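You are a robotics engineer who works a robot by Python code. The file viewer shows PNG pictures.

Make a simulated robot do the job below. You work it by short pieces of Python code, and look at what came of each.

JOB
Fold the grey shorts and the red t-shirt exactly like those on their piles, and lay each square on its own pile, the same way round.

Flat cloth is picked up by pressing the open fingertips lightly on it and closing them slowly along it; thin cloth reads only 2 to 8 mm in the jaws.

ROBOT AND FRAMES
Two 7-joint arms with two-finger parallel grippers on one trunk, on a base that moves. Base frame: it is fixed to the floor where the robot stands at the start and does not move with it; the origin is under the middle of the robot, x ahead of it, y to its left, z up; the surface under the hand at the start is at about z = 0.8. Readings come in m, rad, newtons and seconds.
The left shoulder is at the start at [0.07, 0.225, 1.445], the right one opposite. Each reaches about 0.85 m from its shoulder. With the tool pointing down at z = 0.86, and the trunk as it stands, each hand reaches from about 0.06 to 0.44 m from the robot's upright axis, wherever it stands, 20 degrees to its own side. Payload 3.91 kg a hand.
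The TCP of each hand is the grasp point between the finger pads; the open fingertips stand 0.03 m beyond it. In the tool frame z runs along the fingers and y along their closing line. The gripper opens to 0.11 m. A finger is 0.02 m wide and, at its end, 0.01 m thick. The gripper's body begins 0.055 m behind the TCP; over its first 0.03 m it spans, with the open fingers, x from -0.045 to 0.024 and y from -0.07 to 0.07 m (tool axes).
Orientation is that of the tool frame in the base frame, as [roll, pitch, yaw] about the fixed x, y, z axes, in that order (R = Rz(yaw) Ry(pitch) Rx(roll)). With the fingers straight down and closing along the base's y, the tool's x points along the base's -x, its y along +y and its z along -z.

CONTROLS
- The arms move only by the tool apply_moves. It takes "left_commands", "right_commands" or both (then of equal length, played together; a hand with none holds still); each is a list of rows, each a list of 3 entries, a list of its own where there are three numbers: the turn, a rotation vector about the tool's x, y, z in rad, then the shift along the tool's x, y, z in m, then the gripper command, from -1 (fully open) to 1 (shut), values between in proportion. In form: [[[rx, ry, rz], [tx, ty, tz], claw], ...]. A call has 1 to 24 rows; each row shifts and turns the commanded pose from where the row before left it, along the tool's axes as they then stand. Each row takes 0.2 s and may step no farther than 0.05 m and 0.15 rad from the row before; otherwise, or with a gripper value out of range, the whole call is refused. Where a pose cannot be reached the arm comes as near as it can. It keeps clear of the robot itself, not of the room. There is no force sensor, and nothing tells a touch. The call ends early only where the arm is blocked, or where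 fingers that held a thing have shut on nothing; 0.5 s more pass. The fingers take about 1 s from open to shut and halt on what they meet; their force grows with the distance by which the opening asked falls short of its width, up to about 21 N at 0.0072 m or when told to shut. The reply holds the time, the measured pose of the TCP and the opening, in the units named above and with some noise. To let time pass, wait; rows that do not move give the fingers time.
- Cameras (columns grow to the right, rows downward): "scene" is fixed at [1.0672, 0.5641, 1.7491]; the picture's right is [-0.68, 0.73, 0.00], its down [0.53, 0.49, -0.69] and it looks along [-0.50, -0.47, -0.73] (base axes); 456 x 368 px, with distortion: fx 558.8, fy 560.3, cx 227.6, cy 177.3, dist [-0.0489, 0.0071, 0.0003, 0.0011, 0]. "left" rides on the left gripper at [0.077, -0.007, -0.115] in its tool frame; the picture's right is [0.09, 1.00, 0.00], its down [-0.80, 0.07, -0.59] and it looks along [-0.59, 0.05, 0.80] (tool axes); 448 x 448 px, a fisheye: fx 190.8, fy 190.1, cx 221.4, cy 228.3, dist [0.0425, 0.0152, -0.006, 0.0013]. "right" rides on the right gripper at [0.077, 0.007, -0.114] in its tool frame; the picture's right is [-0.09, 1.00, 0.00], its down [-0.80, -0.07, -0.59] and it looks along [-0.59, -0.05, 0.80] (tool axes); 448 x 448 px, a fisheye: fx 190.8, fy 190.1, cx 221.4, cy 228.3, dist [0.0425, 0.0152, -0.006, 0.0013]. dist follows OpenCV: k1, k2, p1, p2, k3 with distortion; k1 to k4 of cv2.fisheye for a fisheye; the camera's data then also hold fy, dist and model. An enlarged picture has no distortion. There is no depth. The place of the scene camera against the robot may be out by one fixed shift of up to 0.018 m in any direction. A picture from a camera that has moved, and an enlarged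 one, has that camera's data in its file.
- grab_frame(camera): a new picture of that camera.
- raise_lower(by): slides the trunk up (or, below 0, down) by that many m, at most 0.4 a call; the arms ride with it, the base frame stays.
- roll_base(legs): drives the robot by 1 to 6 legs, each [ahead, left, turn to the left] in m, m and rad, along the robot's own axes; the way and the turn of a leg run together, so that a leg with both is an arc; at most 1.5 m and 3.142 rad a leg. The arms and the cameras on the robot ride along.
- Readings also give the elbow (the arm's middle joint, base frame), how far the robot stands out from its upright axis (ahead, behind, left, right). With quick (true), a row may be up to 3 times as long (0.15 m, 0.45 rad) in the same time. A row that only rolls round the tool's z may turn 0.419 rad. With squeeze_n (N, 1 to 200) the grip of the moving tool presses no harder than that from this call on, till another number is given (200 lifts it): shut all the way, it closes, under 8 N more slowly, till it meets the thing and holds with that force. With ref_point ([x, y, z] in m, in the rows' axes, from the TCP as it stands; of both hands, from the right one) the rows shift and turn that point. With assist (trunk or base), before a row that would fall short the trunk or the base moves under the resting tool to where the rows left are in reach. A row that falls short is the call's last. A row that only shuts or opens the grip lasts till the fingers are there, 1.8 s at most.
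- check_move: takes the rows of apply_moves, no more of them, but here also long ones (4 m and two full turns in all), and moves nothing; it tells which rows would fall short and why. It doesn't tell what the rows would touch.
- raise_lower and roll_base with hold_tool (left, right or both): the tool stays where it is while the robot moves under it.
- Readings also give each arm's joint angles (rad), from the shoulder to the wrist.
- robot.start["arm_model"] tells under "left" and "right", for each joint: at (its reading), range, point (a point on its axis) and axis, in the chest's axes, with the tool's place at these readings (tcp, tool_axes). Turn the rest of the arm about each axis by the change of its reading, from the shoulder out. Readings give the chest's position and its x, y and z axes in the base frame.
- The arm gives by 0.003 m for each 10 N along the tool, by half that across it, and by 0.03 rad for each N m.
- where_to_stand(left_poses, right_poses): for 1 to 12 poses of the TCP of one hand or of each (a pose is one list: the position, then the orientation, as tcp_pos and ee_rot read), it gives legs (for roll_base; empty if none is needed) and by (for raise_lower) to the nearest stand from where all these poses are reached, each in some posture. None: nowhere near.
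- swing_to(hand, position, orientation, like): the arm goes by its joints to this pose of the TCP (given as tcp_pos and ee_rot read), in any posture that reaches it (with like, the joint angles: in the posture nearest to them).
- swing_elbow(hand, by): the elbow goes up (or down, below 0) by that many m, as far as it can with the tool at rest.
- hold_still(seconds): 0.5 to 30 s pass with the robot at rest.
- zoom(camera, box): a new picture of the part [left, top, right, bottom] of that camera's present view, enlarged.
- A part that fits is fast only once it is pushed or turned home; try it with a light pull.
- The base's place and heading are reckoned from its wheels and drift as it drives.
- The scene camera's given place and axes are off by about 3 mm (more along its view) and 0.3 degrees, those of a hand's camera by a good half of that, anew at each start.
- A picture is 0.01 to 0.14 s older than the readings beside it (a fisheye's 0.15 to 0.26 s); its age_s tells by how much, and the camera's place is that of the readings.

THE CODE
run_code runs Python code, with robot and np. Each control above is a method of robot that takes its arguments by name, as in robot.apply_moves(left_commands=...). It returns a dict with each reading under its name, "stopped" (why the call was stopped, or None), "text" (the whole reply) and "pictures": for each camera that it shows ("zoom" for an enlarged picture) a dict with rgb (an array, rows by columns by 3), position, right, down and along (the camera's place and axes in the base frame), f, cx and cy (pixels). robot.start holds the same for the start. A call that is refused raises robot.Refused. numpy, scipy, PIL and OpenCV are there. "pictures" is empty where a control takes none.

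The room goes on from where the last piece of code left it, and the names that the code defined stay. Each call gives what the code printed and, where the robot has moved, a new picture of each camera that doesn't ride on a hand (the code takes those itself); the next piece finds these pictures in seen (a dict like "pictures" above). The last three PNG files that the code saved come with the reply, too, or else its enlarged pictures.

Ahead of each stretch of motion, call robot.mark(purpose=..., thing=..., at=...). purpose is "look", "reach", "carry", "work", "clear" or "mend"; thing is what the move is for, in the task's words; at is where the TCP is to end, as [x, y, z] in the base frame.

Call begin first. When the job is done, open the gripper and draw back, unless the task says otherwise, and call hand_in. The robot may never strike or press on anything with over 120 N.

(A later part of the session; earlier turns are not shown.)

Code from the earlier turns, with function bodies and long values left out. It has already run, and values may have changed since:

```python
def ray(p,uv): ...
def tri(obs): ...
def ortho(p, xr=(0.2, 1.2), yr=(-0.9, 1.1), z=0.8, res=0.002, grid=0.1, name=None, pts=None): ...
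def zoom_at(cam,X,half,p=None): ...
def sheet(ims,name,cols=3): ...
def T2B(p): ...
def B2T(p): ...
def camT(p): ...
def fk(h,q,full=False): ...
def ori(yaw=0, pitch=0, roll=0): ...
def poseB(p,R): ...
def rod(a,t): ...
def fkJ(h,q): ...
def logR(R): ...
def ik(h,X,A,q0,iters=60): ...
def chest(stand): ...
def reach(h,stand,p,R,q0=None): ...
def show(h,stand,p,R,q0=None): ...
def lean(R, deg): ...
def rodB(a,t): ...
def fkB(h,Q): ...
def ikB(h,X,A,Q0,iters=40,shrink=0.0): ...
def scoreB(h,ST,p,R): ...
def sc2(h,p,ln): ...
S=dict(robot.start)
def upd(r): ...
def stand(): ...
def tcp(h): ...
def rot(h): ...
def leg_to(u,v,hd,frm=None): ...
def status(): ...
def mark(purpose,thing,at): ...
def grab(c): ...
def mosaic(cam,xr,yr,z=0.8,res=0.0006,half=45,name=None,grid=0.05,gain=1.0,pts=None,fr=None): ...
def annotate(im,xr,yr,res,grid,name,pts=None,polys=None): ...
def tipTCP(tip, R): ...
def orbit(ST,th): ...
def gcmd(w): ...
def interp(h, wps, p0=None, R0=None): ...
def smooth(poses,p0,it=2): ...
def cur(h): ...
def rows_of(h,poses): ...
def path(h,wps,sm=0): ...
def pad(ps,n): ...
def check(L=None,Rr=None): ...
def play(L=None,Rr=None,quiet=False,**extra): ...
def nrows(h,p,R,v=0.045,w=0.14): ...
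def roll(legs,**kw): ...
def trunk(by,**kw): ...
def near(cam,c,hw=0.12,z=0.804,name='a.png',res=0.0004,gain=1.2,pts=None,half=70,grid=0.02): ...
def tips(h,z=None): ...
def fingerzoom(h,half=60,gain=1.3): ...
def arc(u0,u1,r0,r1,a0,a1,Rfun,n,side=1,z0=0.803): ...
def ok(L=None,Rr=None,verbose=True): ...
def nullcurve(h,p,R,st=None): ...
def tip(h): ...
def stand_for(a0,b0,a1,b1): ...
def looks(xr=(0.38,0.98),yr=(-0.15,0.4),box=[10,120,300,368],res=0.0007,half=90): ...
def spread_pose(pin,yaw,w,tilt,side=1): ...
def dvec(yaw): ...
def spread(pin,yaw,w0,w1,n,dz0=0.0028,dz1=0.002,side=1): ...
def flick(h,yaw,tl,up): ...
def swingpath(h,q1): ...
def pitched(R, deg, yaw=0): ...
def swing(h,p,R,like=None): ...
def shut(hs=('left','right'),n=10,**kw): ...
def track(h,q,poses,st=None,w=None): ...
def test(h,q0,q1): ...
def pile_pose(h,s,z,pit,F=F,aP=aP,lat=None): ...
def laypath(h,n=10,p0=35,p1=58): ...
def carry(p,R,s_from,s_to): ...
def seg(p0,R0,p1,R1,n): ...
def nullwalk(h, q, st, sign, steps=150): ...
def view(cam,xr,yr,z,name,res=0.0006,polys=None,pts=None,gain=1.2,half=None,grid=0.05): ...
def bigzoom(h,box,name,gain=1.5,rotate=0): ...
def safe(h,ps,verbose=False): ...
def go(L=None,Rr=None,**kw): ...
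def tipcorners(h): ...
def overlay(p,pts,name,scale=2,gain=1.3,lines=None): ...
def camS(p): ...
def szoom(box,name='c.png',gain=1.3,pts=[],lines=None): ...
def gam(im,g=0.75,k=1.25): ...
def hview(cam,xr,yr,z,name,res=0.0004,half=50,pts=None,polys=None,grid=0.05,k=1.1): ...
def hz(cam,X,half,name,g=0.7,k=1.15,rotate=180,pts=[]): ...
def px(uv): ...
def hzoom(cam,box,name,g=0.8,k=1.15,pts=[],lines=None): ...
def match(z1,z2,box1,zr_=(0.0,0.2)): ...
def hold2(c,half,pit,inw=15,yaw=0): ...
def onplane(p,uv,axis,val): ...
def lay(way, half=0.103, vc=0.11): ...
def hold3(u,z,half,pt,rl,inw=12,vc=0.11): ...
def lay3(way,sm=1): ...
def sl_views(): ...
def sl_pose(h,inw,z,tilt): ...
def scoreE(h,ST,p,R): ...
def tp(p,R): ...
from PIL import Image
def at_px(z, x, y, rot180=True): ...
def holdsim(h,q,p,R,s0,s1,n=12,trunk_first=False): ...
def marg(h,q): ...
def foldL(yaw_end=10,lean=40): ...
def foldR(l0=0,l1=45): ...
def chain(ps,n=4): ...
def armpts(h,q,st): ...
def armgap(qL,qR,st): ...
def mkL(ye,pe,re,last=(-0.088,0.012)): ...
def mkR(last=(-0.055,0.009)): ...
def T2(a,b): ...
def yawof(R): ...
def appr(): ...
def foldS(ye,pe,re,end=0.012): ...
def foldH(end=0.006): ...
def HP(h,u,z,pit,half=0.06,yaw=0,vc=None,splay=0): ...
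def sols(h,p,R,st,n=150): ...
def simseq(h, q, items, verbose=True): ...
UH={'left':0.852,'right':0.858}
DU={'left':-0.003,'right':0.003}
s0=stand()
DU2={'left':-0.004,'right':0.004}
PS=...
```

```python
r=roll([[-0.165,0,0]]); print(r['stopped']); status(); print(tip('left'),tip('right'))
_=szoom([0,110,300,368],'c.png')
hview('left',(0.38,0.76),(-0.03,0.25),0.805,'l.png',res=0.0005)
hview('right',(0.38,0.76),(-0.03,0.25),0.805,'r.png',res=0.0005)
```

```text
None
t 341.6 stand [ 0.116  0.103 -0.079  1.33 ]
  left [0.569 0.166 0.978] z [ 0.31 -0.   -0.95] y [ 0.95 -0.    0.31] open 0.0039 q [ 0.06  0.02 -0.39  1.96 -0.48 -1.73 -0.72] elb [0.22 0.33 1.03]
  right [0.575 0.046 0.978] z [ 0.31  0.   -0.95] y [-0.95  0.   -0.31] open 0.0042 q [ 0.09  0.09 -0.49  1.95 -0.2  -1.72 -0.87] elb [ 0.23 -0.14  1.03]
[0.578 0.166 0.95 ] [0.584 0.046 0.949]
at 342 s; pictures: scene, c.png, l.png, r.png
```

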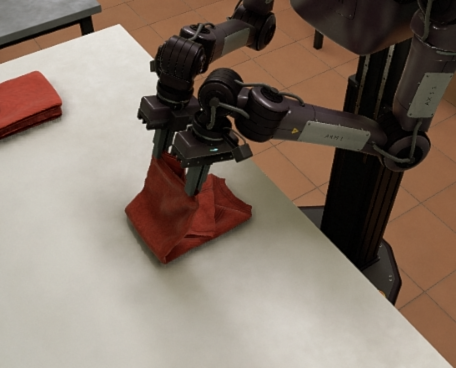

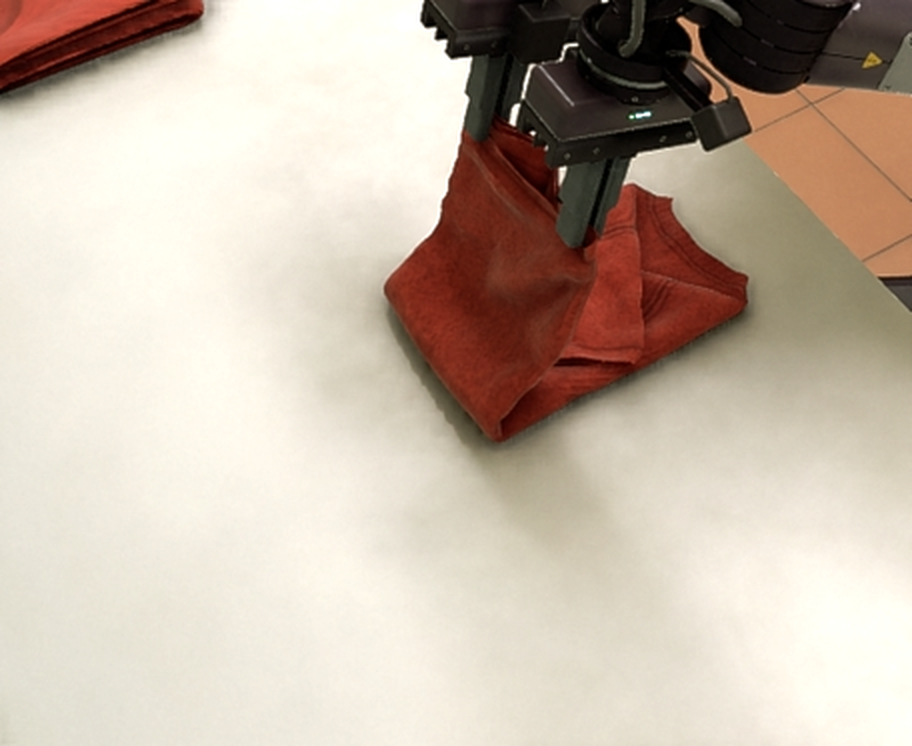

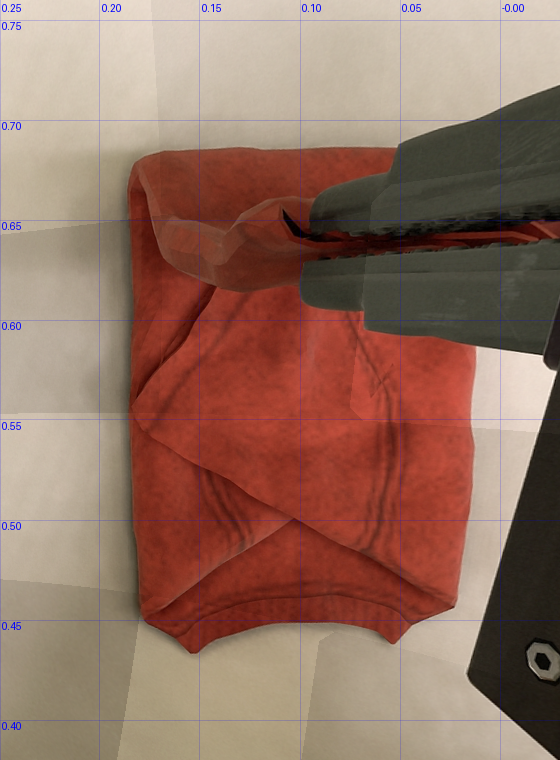

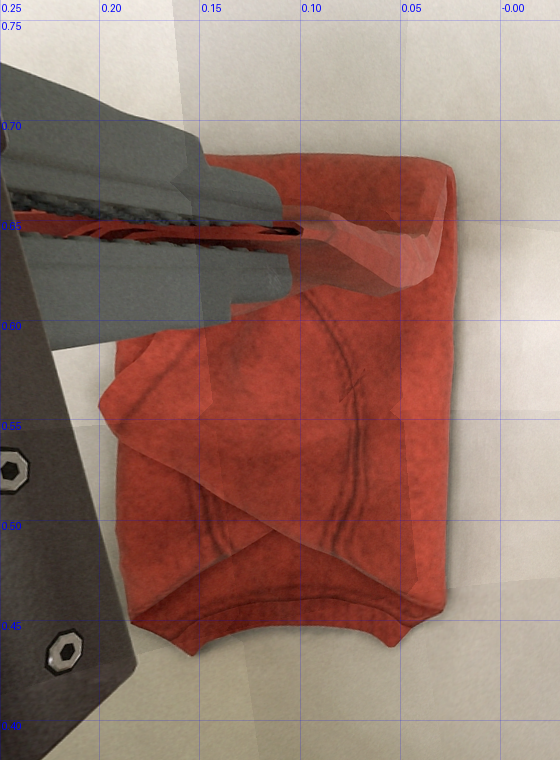

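```python
VC=0.1045
PS={h:path(h,[(*HP(h,0.535+DU2[h],0.908,28),None,3),(*HP(h,0.503+DU2[h],0.865,38),None,3),(*HP(h,0.484+DU2[h],0.836,44),None,3)],1) for h in UH}
go(PS['left'],PS['right']); status(); print(tip('left'),tip('right'))
z=hz('scene',[0.55,0.13,0.815],60,'c.png',rotate=0)
hview('left',(0.38,0.76),(-0.03,0.25),0.808,'l.png',res=0.0005)
hview('right',(0.38,0.76),(-0.03,0.25),0.808,'r.png',res=0.0005)
```

```text
left 9 rows; max turn 0.059 step 0.023
right 9 rows; max turn 0.059 step 0.022
every row is in reach
left off [0.001 0.    0.   ] ang 0.001 open 0.0039
right off [ 0.002 -0.    -0.001] ang 0.008 open 0.0042
t 344.9 stand [ 0.116  0.103 -0.079  1.33 ]
  left [0.461 0.165 0.858] z [ 0.69 -0.   -0.72] y [ 0.72 -0.    0.69] open 0.0039 q [ 1.12  0.43 -2.37  1.98  0.28 -1.42  0.43] elb [0.43 0.44 1.2 ]
  right [0.469 0.044 0.857] z [ 0.69 -0.   -0.72] y [-0.72 -0.   -0.69] open 0.0042 q [ 1.04  0.46 -2.34  1.95  0.58 -1.39  0.11] elb [ 0.42 -0.24  1.18]
[0.481 0.165 0.836] [0.49  0.044 0.835]
at 345 s; pictures: scene, c.png, l.png, r.png
```

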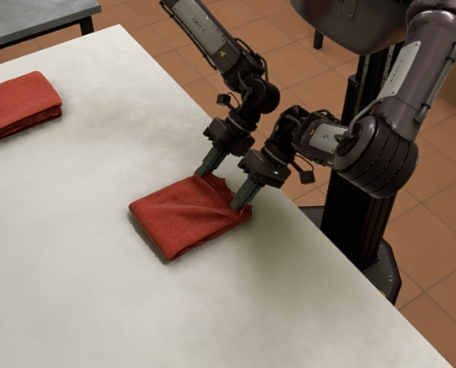

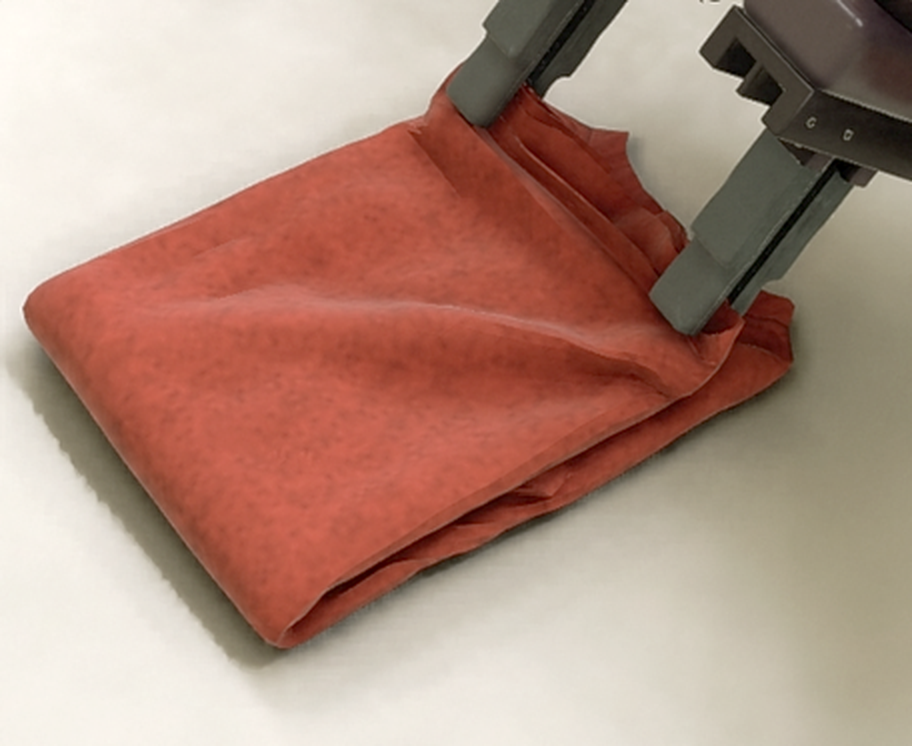

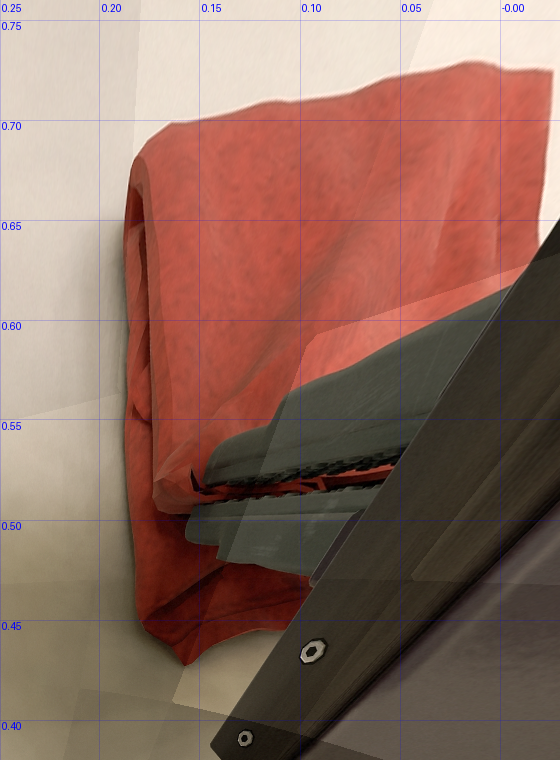

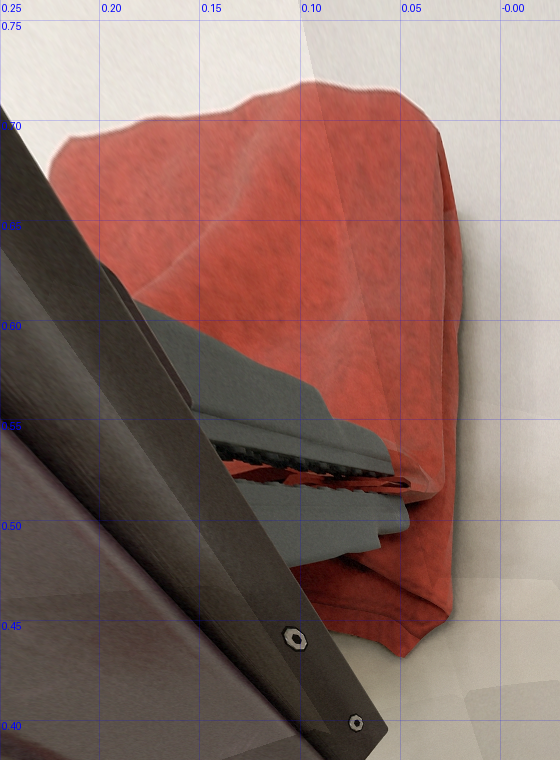

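```python
PS={'left':path('left',[(*HP('left',0.469,0.826,44,vc=0.103),None,3)]),'right':path('right',[(*HP('right',0.471,0.826,44,vc=0.102),None,3)])}
go(PS['left'],PS['right']); status(); print(tip('left'),tip('right'))
z=hz('scene',[0.55,0.13,0.815],60,'c.png',rotate=0)
hview('scene',(0.38,0.76),(-0.03,0.25),0.812,'top.png',res=0.0005)
zl=hz('left',[0.47,0.17,0.815],60,'a.png',rotate=90)
```

```text
left 3 rows; max turn 0.000 step 0.005
right 3 rows; max turn 0.000 step 0.007
every row is in reach
left off [ 0.002  0.    -0.001] ang 0.001 open 0.0039
right off [ 0.001  0.    -0.001] ang 0.006 open 0.0042
t 346.6 stand [ 0.116  0.103 -0.079  1.33 ]
  left [0.45  0.163 0.847] z [ 0.69 -0.   -0.72] y [ 0.72 -0.    0.69] open 0.0039 q [ 1.11  0.39 -2.41  1.95  0.3  -1.44  0.46] elb [0.43 0.43 1.19]
  right [0.452 0.042 0.847] z [ 0.69 -0.   -0.72] y [-0.72 -0.   -0.69] open 0.0042 q [ 1.07  0.4  -2.44  1.94  0.63 -1.42  0.16] elb [ 0.43 -0.22  1.18]
[0.471 0.163 0.825] [0.472 0.042 0.825]
at 347 s; pictures: scene, c.png, top.png, a.png
```

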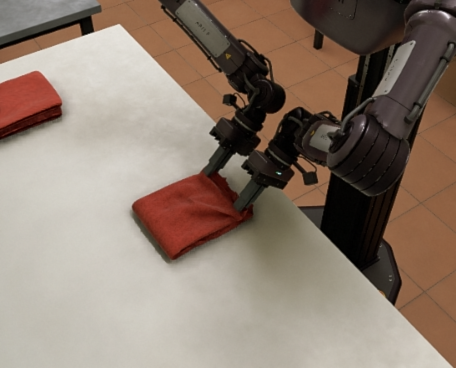

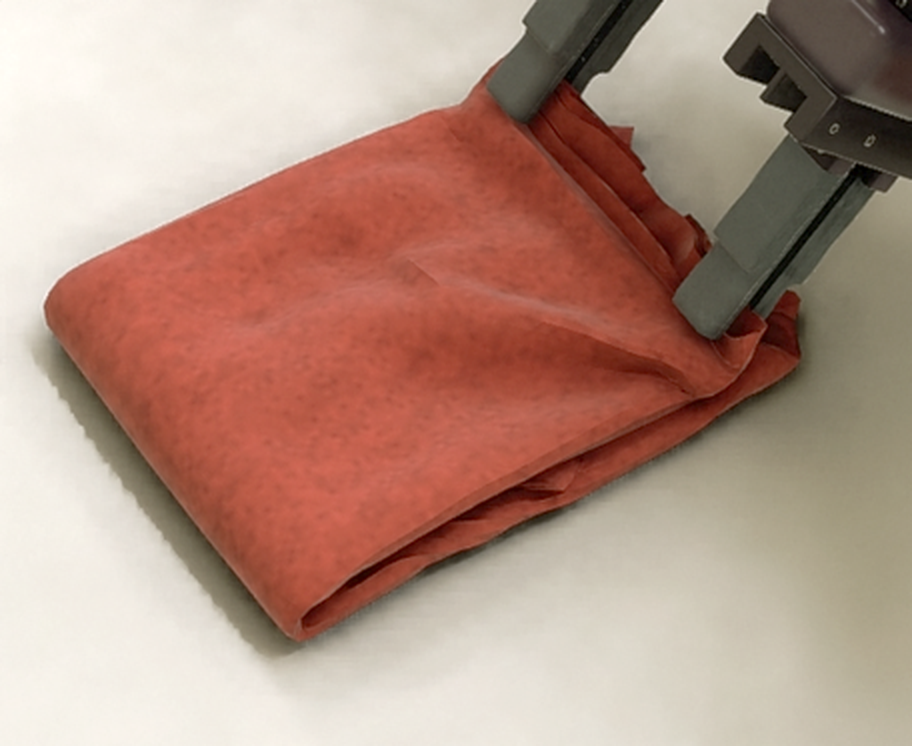

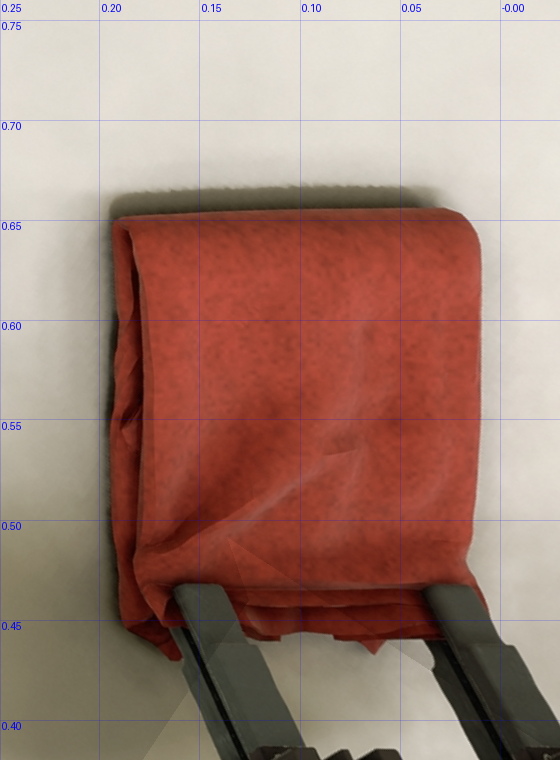

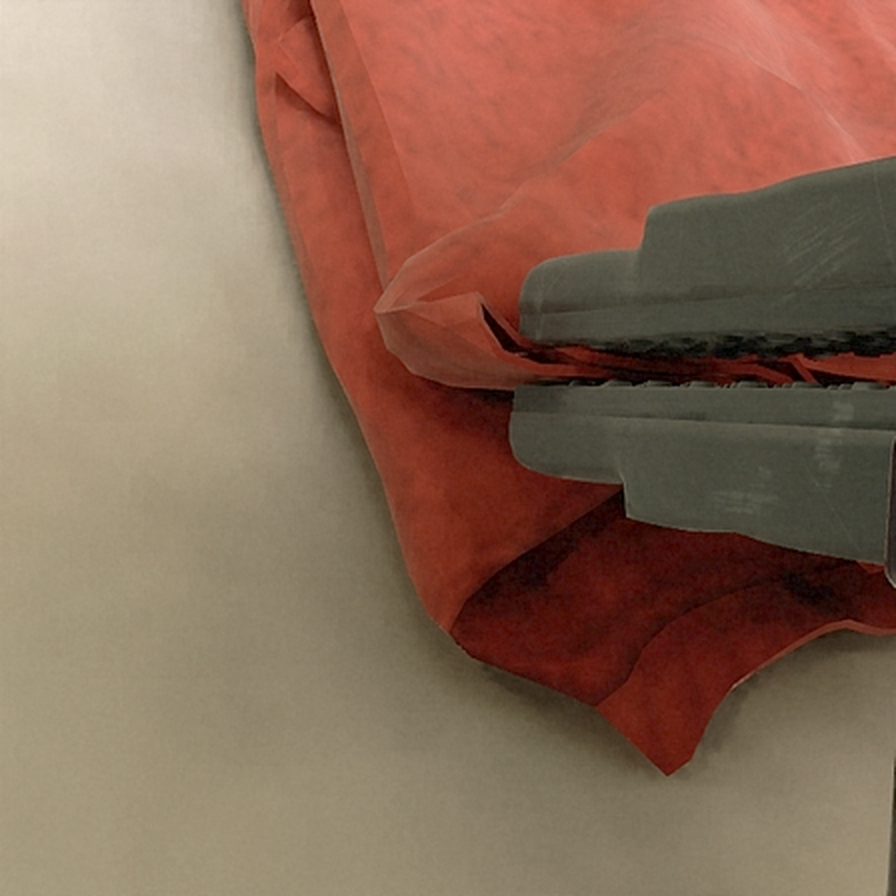

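```python
PS={}
for h,u,vc in (('left',0.469,0.103),('right',0.471,0.102)):
    PS[h]=path(h,[(*HP(h,u-0.002,0.828,44,vc=vc),gcmd(0.02),3),(None,None,None,2),(*HP(h,u-0.03,0.842,44,vc=vc),None,3),(*HP(h,u-0.015,0.885,35,vc=vc,half=0.065),gcmd(0.03),3),(*HP(h,0.53,0.90,20,vc=vc,half=0.07),gcmd(0.045),4)],1)
mark('clear','red t-shirt',PS['left'][-1][0])
go(PS['left'],PS['right']); status(); print(tip('left'),tip('right'))
z=hz('scene',[0.55,0.13,0.815],60,'c.png',rotate=0)
hview('left',(0.38,0.76),(-0.03,0.25),0.812,'l.png',res=0.0005)
hview('right',(0.38,0.76),(-0.03,0.25),0.812,'r.png',res=0.0005)
```

```text
left 15 rows; max turn 0.065 step 0.021
right 15 rows; max turn 0.065 step 0.021
every row is in reach
left off [ 0.002  0.    -0.001] ang 0.005 open 0.045
right off [ 0.     0.    -0.001] ang 0.003 open 0.045
t 351.6 stand [ 0.116  0.103 -0.079  1.33 ]
  left [0.521 0.173 0.927] z [ 0.34 -0.   -0.94] y [ 0.94 -0.    0.34] open 0.045 q [-0.04  0.3  -0.62  2.04 -0.14 -1.55 -0.76] elb [0.19 0.41 1.04]
  right [0.52  0.032 0.927] z [ 0.34  0.   -0.94] y [-0.94 -0.   -0.34] open 0.045 q [-0.03  0.33 -0.69  2.05  0.13 -1.55 -0.94] elb [ 0.19 -0.21  1.04]
[0.532 0.173 0.899] [0.53  0.032 0.899]
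at 352 s; pictures: scene, c.png, l.png, r.png
```

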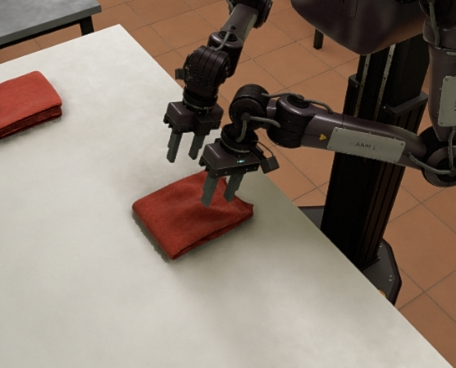

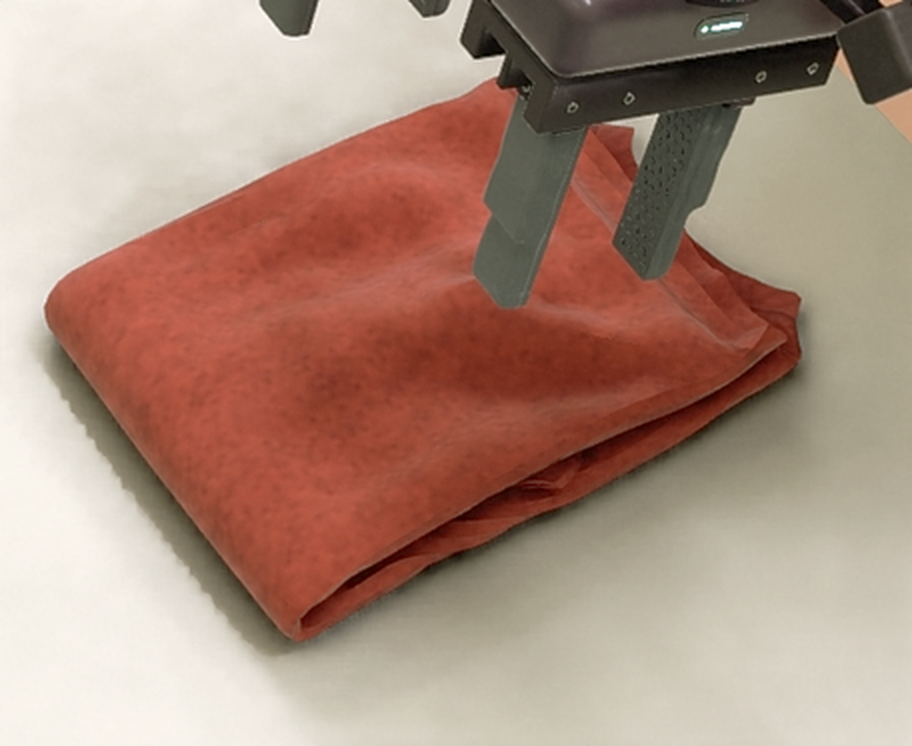

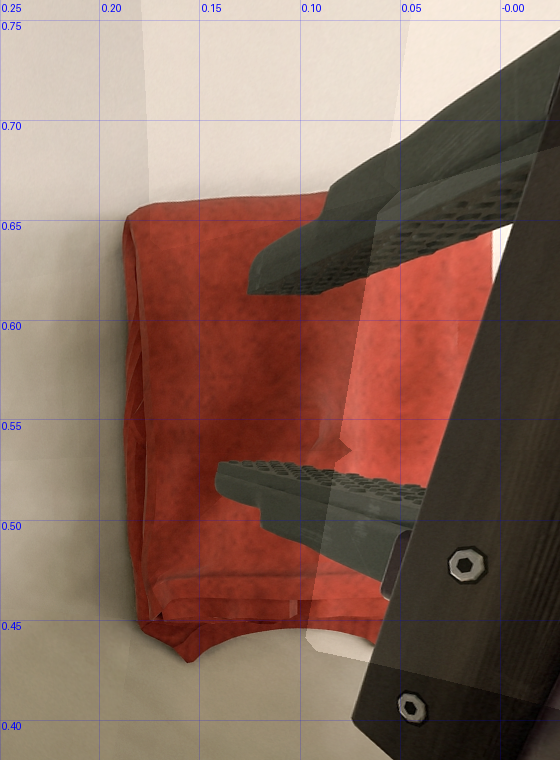

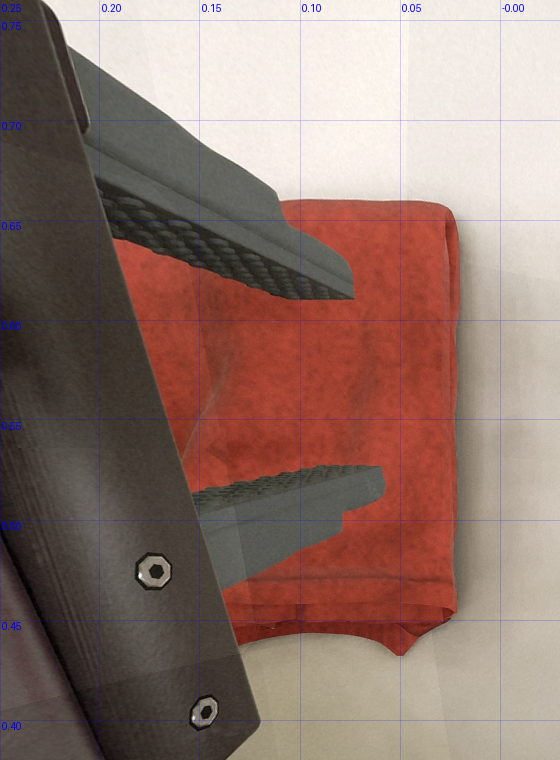

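```python
VC=0.104; UF={'left':0.6435,'right':0.6455}
PS={h:path(h,[(*HP(h,0.60,0.885,2,half=0.063),gcmd(0.038),4),(*HP(h,UF[h],0.85,-11),gcmd(0.036),3),(*HP(h,UF[h],0.825,-14),None,2),(*HP(h,UF[h],0.806,-14),None,3)],0) for h in UF}
PS2={h:interp(h,[(*HP(h,0.62,0.88,-5),None,3),(*HP(h,0.57,0.98,12),None,4),(*HP(h,0.52,1.08,35),None,4)],*PS[h][-1][:2]) for h in UF}
print(ok(PS['left']+PS2['left'],PS['right']+PS2['right']))
mark('reach','red t-shirt',PS['left'][-1][0])
go(PS['left'],PS['right']); status(); print(tip('left'),tip('right'))
z=hz('left',tip('left'),55,'a.png'); z=hz('right',tip('right'),55,'b.png')
```

```text
left 23 rows; max turn 0.100 step 0.029
right 23 rows; max turn 0.100 step 0.029
left hand would fall short: row 7, 8, 9, 10, 11, 12, 23 (row 7: the arm would meet the robot's body; short by 0.008 m and 0.035 rad; another posture of the arm reaches the last pose; with assist the robot looks for a place from which the rows are in reach)
right hand would fall short: row 14, 15, 16, 17, 18, 19, 20, 21, 22, 23 (row 14: the arm would meet the robot's body; short by 0.017 m and 0.035 rad; another posture of the arm reaches the last pose; with assist the robot looks for a place from which the rows are in reach)
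False
left 12 rows; max turn 0.079 step 0.021
right 12 rows; max turn 0.079 step 0.021
left hand would fall short: row 7, 8, 9, 10, 11, 12 (row 7: the arm would meet the robot's body; short by 0.008 m and 0.035 rad; another posture of the arm reaches the last pose; with assist the robot looks for a place from which the rows are in reach)
Traceback (most recent call last):
  File "code152", line 6, in <module>
    go(PS['left'],PS['right']); status(); print(tip('left'),tip('right'))
    ~~^^^^^^^^^^^^^^^^^^^^^^^^
  File "code58", line 7, in go
    if not ok(L,Rr): raise RuntimeError('not in reach')
                     ^^^^^^^^^^^^^^^^^^^^^^^^^^^^^^^^^^
RuntimeError: not in reach
at 352 s; pictures: scene
```

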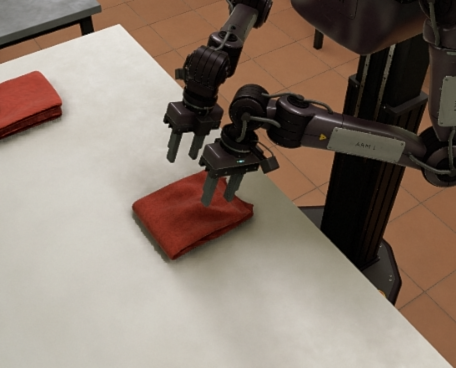

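```python
def plan2(splay,pit,dz=0,du=0,lift=True):
    s0=stand(); s1=s0.copy(); s1[3]+=dz; s1[0]+=du; PS={}
    for h in UF:
        W=[(HP(h,0.60,0.885,2,half=0.065,splay=splay),4),(HP(h,UF[h],0.85,pit+3,splay=splay),3),(HP(h,UF[h],0.825,pit,splay=splay),2),(HP(h,UF[h],0.806,pit,splay=splay),3)]
        if lift: W+=[(HP(h,0.62,0.88,pit+12,splay=splay),3),(HP(h,0.57,0.98,22,splay=splay),4),(HP(h,0.53,1.06,40,splay=splay),4)]
        PS[h]=path(h,[(*carry(p,R,s1,s0),gcmd(0.036),n) for (p,R),n in W])
    return PS
print(HP('left',0.6,0.8,0,splay=10)[1][:,2])
for sp_,pit,dz,du in [(0,-10,0,0),(4,-14,0,0),(6,-12,0,0),(8,-14,0,0),(0,-14,0.025,0),(0,-14,0,-0.015),(4,-12,0.02,0),(0,-12,0.04,0.02)]:
    P=plan2(sp_,pit,dz,du); P0=plan2(sp_,pit,dz,du,False); print(sp_,pit,dz,du,ok(P0['left'],P0['right'],verbose=False),ok(P['left'],P['right'],verbose=False))
```

```text
[ 0.    -0.174 -0.985]
0 -10 0 0 False False
4 -14 0 0 False False
6 -12 0 0 False False
8 -14 0 0 False False
0 -14 0.025 0 False False
0 -14 0 -0.015 True False
4 -12 0.02 0 False False
0 -12 0.04 0.02 False False
at 352 s; pictures: scene
```

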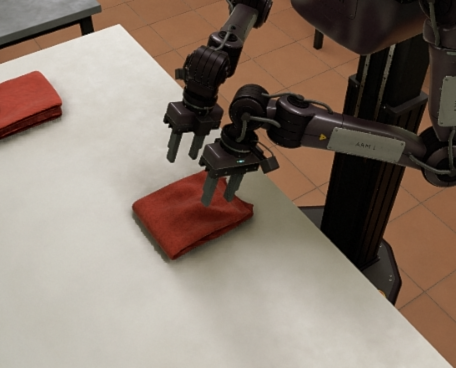

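```python
for h in UF:
    for sg in (1,-1):
        nw=nullwalk(h,S[h+'_joint angles'],stand(),sg)
        print(h,sg,len(nw))
        for q,e in nw[::10]+nw[-1:]: print('   ',q,e)
P=plan2(0,-14,0,-0.015); ok(P['left'],P['right'])
P=plan2(6,-12,0,0); ok(P['left'],P['right'])
```

```text
left 1 41
    [-0.042  0.301 -0.629  2.04  -0.105 -1.55  -0.784] [0.187 0.405 1.04 ]
    [-0.005  0.333 -0.745  2.035  0.289 -1.552 -1.064] [0.196 0.412 1.042]
    [ 0.058  0.343 -0.865  2.012  0.679 -1.562 -1.344] [0.212 0.413 1.044]
    [ 0.144  0.334 -0.982  1.97   1.064 -1.586 -1.624] [0.235 0.41  1.046]
    [ 0.263  0.325 -1.11   1.912  1.443 -1.64  -1.886] [0.267 0.406 1.053]
    [ 0.263  0.325 -1.11   1.912  1.443 -1.64  -1.886] [0.267 0.406 1.053]
left -1 33
    [-0.046  0.292 -0.607  2.038 -0.185 -1.55  -0.728] [0.186 0.402 1.039]
    [-0.048  0.237 -0.505  2.02  -0.58  -1.558 -0.445] [0.186 0.388 1.036]
    [-0.026  0.163 -0.417  1.982 -0.971 -1.578 -0.161] [0.193 0.368 1.033]
    [ 0.004  0.062 -0.332  1.927 -1.359 -1.623  0.114] [0.203 0.339 1.031]
    [ 0.009  0.035 -0.312  1.914 -1.436 -1.638  0.164] [0.204 0.331 1.03 ]
right 1 34
    [-0.029  0.335 -0.7    2.048  0.166 -1.55  -0.972] [ 0.189 -0.21   1.042]
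    [ 0.028  0.353 -0.821  2.031  0.559 -1.558 -1.25 ] [ 0.203 -0.213  1.044]
    [ 0.109  0.351 -0.942  1.996  0.945 -1.577 -1.529] [ 0.225 -0.211  1.046]
    [ 0.218  0.342 -1.066  1.943  1.326 -1.619 -1.798] [ 0.254 -0.207  1.05 ]
    [ 0.26   0.342 -1.11   1.924  1.439 -1.641 -1.87 ] [ 0.265 -0.207  1.053]
right -1 40
    [-0.037  0.329 -0.676  2.05   0.088 -1.55  -0.916] [ 0.187 -0.208  1.041]
    [-0.06   0.284 -0.564  2.044 -0.308 -1.552 -0.637] [ 0.181 -0.197  1.038]
    [-0.054  0.221 -0.465  2.02  -0.703 -1.564 -0.355] [ 0.184 -0.18   1.034]
    [-0.027  0.139 -0.379  1.977 -1.094 -1.59  -0.073] [ 0.192 -0.157  1.031]
    [-0.002  0.033 -0.297  1.924 -1.443 -1.643  0.164] [ 0.2   -0.127  1.03 ]
left 23 rows; max turn 0.105 step 0.029
right 23 rows; max turn 0.105 step 0.029
left hand would fall short: row 14, 16, 17, 18, 19, 20, 21, 22, 23 (row 14: the arm would meet the robot's body; short by 0.023 m and 0.07 rad; another posture of the arm reaches the last pose; with assist the robot looks for a place from which the rows are in reach)
left 23 rows; max turn 0.096 step 0.029
right 23 rows; max turn 0.096 step 0.029
left hand would fall short: row 7, 8, 9, 10, 11, 12, 22, 23 (row 7: the arm would meet the robot's body; short by 0.02 m and 0.07 rad; another posture of the arm reaches the last pose; with assist the robot looks for a place from which the rows are in reach)
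right hand would fall short: row 7, 8, 9, 10, 11, 12, 22, 23 (row 7: the arm would meet the robot's body; short by 0.021 m and 0.07 rad; another posture of the arm reaches the last pose; with assist the robot looks for a place from which the rows are in reach)
at 352 s; pictures: scene
```

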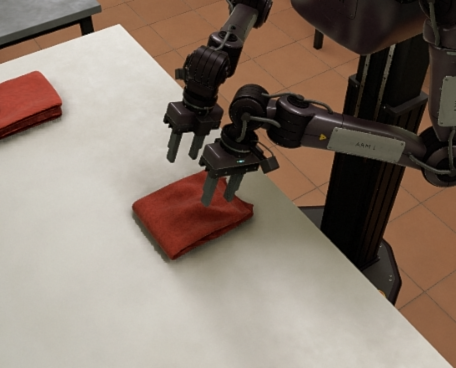

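```python
def plan3(pit,du,dz=0,lift=2):
    s0=stand(); s1=s0.copy(); s1[3]+=dz; s1[0]+=du; PS={}
    for h in UF:
        W=[(HP(h,0.60,0.885,6,half=0.063),3),(HP(h,UF[h],0.85,pit+6),3),(HP(h,UF[h],0.825,pit),2),(HP(h,UF[h],0.806,pit),2)]
        if lift: W+=[(HP(h,0.635,0.85,0),2),(HP(h,0.615,0.905,11),2),(HP(h,0.57,0.96,23),3),(HP(h,0.53,1.04,40),3)]
        PS[h]=path(h,[(*carry(p,R,s1,s0),gcmd(0.036),n) for (p,R),n in W])
    return PS
for pit,du,dz in [(-14,-0.015,0),(-14,-0.02,0),(-13,-0.025,0),(-12,-0.03,0),(-12,-0.04,0)]:
    P=plan3(pit,du,dz); P0=plan3(pit,du,dz,0); print(pit,du,dz,ok(P0['left'],P0['right'],verbose=False),ok(P['left'],P['right'],verbose=False))
```

```text
-14 -0.015 0 True True
-14 -0.02 0 True True
-13 -0.025 0 True True
-12 -0.03 0 True True
-12 -0.04 0 True True
at 352 s; pictures: scene
```

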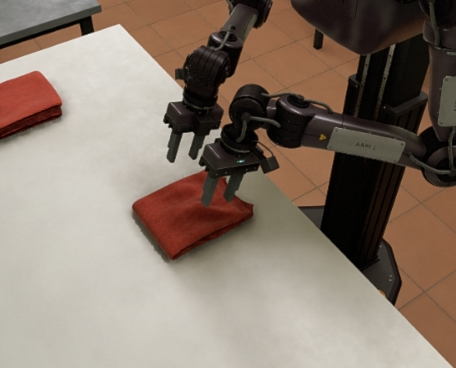

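```python
r=roll([[-0.025,0,0]]); print(r['stopped']); status()
PS={h:path(h,[(*HP(h,0.60,0.885,6,half=0.063),gcmd(0.038),4),(*HP(h,UF[h],0.85,-8),gcmd(0.036),3),(*HP(h,UF[h],0.825,-14),None,2),(*HP(h,UF[h],0.806,-14),None,3)],0) for h in UF}
go(PS['left'],PS['right']); status(); print(tip('left'),tip('right'))
z=hz('left',tip('left'),55,'a.png'); z=hz('right',tip('right'),55,'b.png')
```

```text
None
t 353.0 stand [ 0.087  0.106 -0.194  1.33 ]
  left [0.495 0.173 0.928] z [ 0.34 -0.   -0.94] y [ 0.94 -0.    0.34] open 0.045 q [-0.04  0.3  -0.62  2.04 -0.14 -1.55 -0.75] elb [0.16 0.41 1.04]
  right [0.494 0.032 0.928] z [ 0.34 -0.   -0.94] y [-0.94 -0.   -0.34] open 0.045 q [-0.03  0.33 -0.69  2.05  0.13 -1.55 -0.94] elb [ 0.17 -0.21  1.04]
left 12 rows; max turn 0.081 step 0.026
right 12 rows; max turn 0.081 step 0.026
every row is in reach
left off [ 0.002 -0.     0.001] ang 0.003 open 0.0351
right off [0.002 0.001 0.001] ang 0.002 open 0.0364
t 355.8 stand [ 0.087  0.106 -0.194  1.33 ]
  left [0.653 0.164 0.836] z [-0.24  0.   -0.97] y [ 0.97  0.   -0.24] open 0.0351 q [ 0.7  -0.21 -0.15  0.63 -0.18 -1.59 -1.14] elb [0.36 0.27 1.12]
  right [0.654 0.045 0.836] z [-0.24  0.   -0.97] y [-0.97 -0.    0.24] open 0.0364 q [ 0.7  -0.22 -0.16  0.64 -0.02 -1.59 -1.29] elb [ 0.36 -0.05  1.12]
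[0.646 0.164 0.807] [0.647 0.045 0.807]
at 357 s; pictures: scene, a.png, b.png
```

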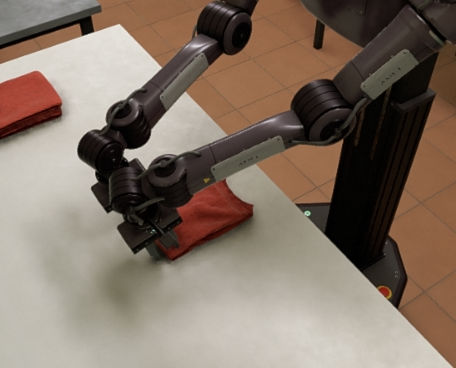

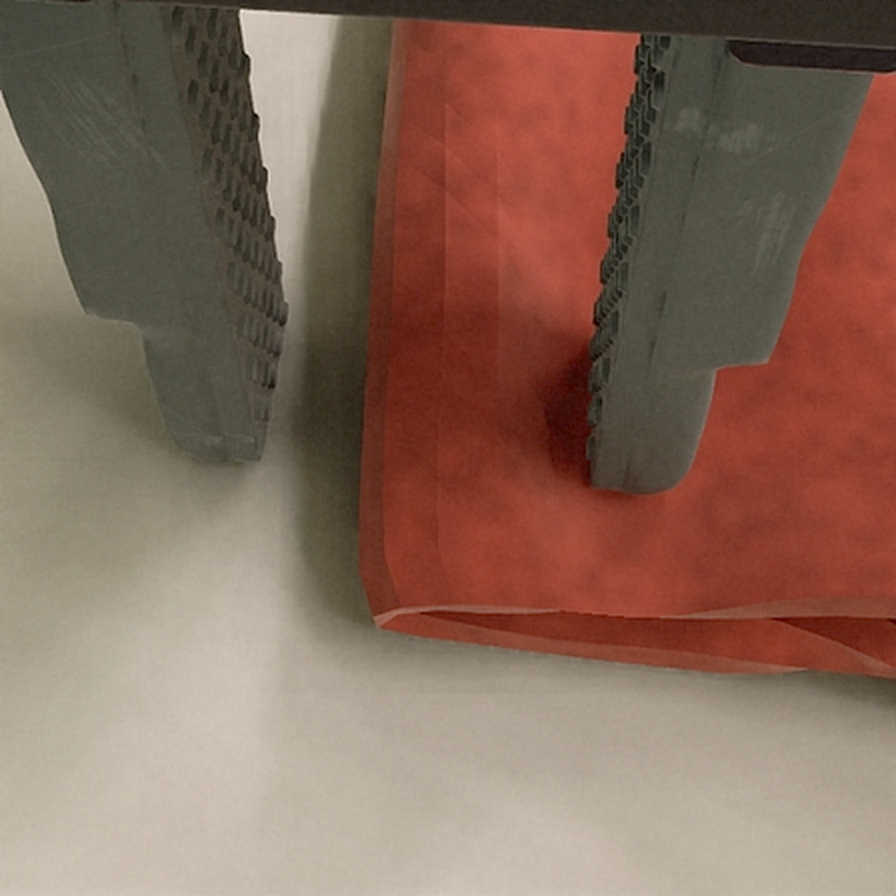

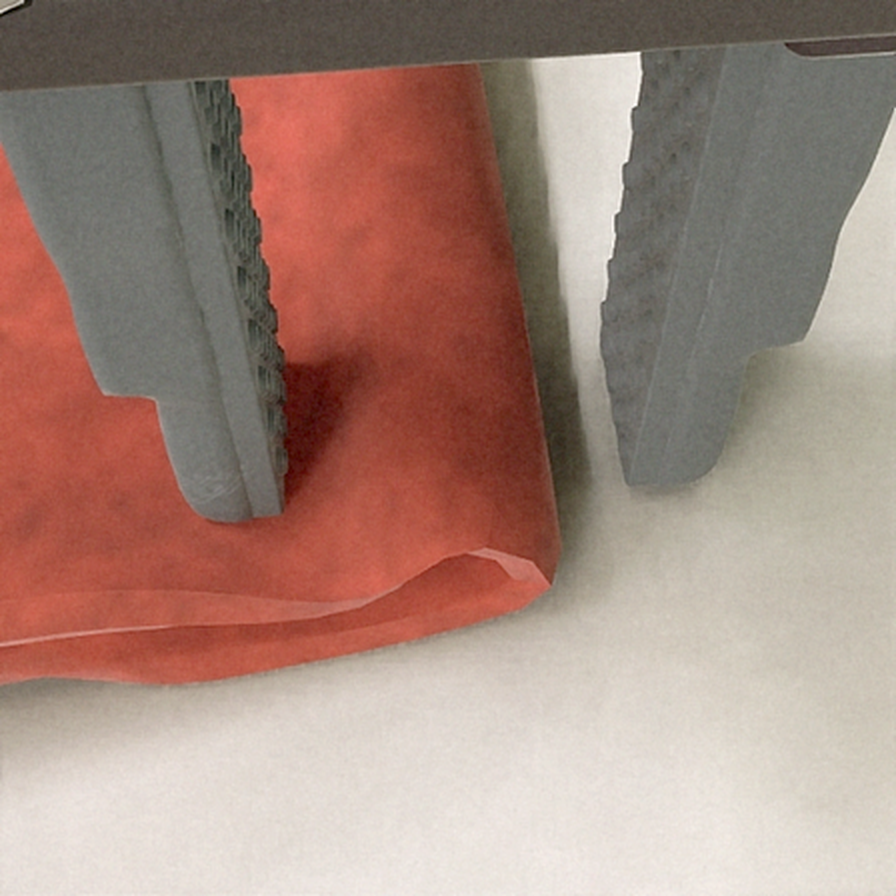

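```python
PS={h:path(h,[(None,None,gcmd(0.032),1),(*HP(h,UF[h]-0.011,0.8072,-12),1.0,8),(None,None,1.0,2)]) for h in UF}
go(PS['left'],PS['right']); status(); print(tip('left'),tip('right'))
z=hz('left',tip('left'),55,'a.png'); z=hz('right',tip('right'),55,'b.png')
hview('left',(0.38,0.76),(-0.03,0.25),0.812,'l.png',res=0.0005)
```

```text
left 11 rows; max turn 0.004 step 0.002
right 11 rows; max turn 0.004 step 0.002
every row is in reach
left off [ 0.004 -0.001  0.002] ang 0.006 open 0.0088
right off [0.003 0.001 0.002] ang 0.004 open 0.0086
t 362.7 stand [ 0.087  0.106 -0.194  1.33 ]
  left [0.642 0.164 0.839] z [-0.2   0.   -0.98] y [ 0.98  0.01 -0.2 ] open 0.0088 q [ 0.6  -0.19 -0.17  0.8  -0.19 -1.62 -1.12] elb [0.34 0.27 1.1 ]
  right [0.643 0.045 0.839] z [-0.21  0.   -0.98] y [-0.98 -0.    0.21] open 0.0086 q [ 0.59 -0.2  -0.19  0.81 -0.02 -1.62 -1.27] elb [ 0.34 -0.06  1.1 ]
[0.636 0.163 0.81 ] [0.637 0.045 0.809]
at 363 s; pictures: scene, a.png, b.png, l.png
```

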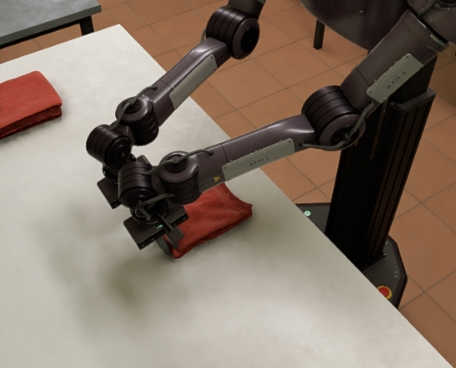

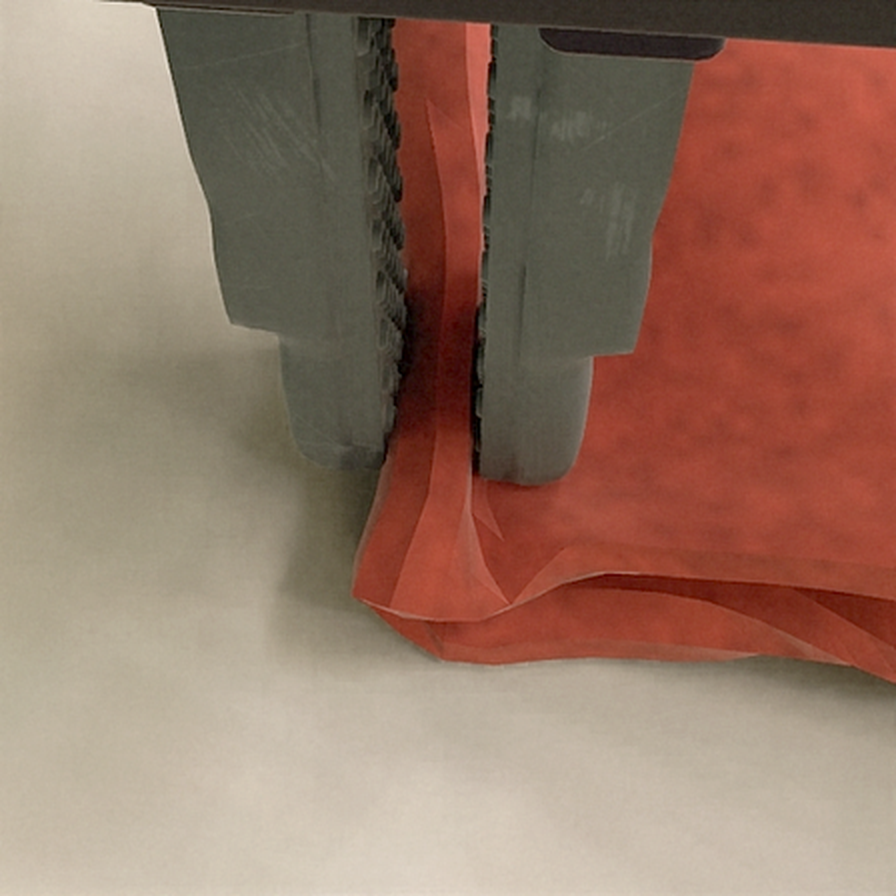

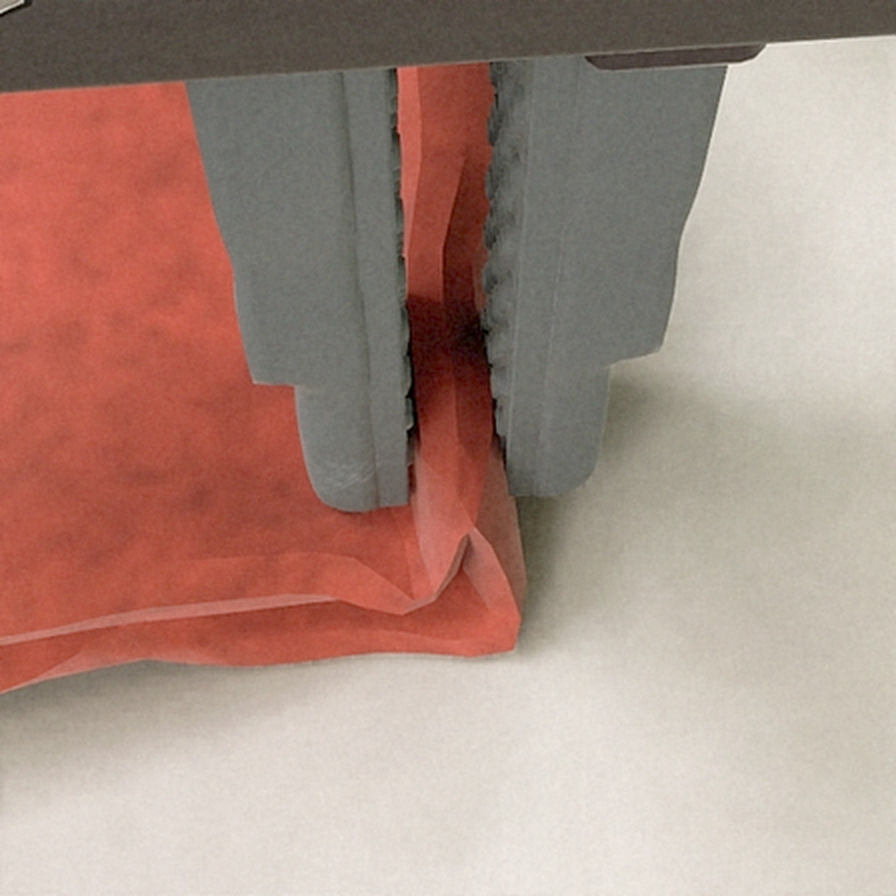

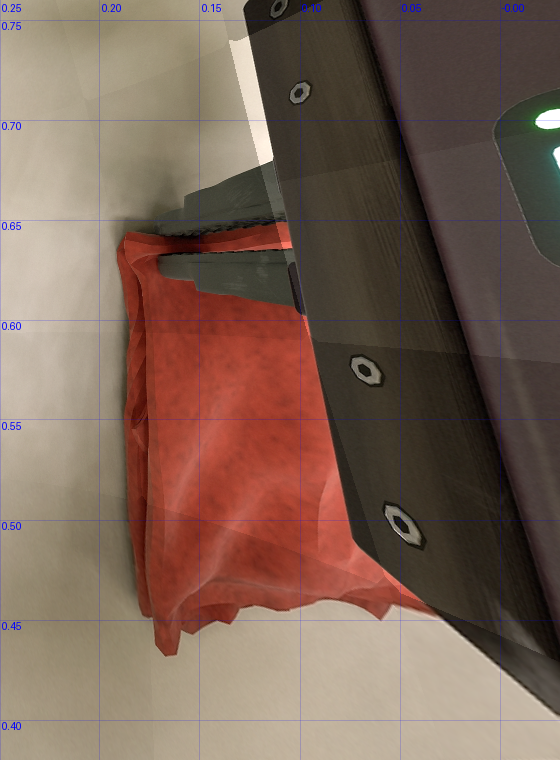

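```python
z=hz('scene',[0.52,0.13,0.815],45,'c.png',rotate=0)
z=hz('left',[0.50,0.13,0.815],50,'a.png',rotate=90); z=hz('right',[0.50,0.08,0.815],50,'b.png',rotate=-90)
```

```text
at 363 s; pictures: c.png, a.png, b.png
```

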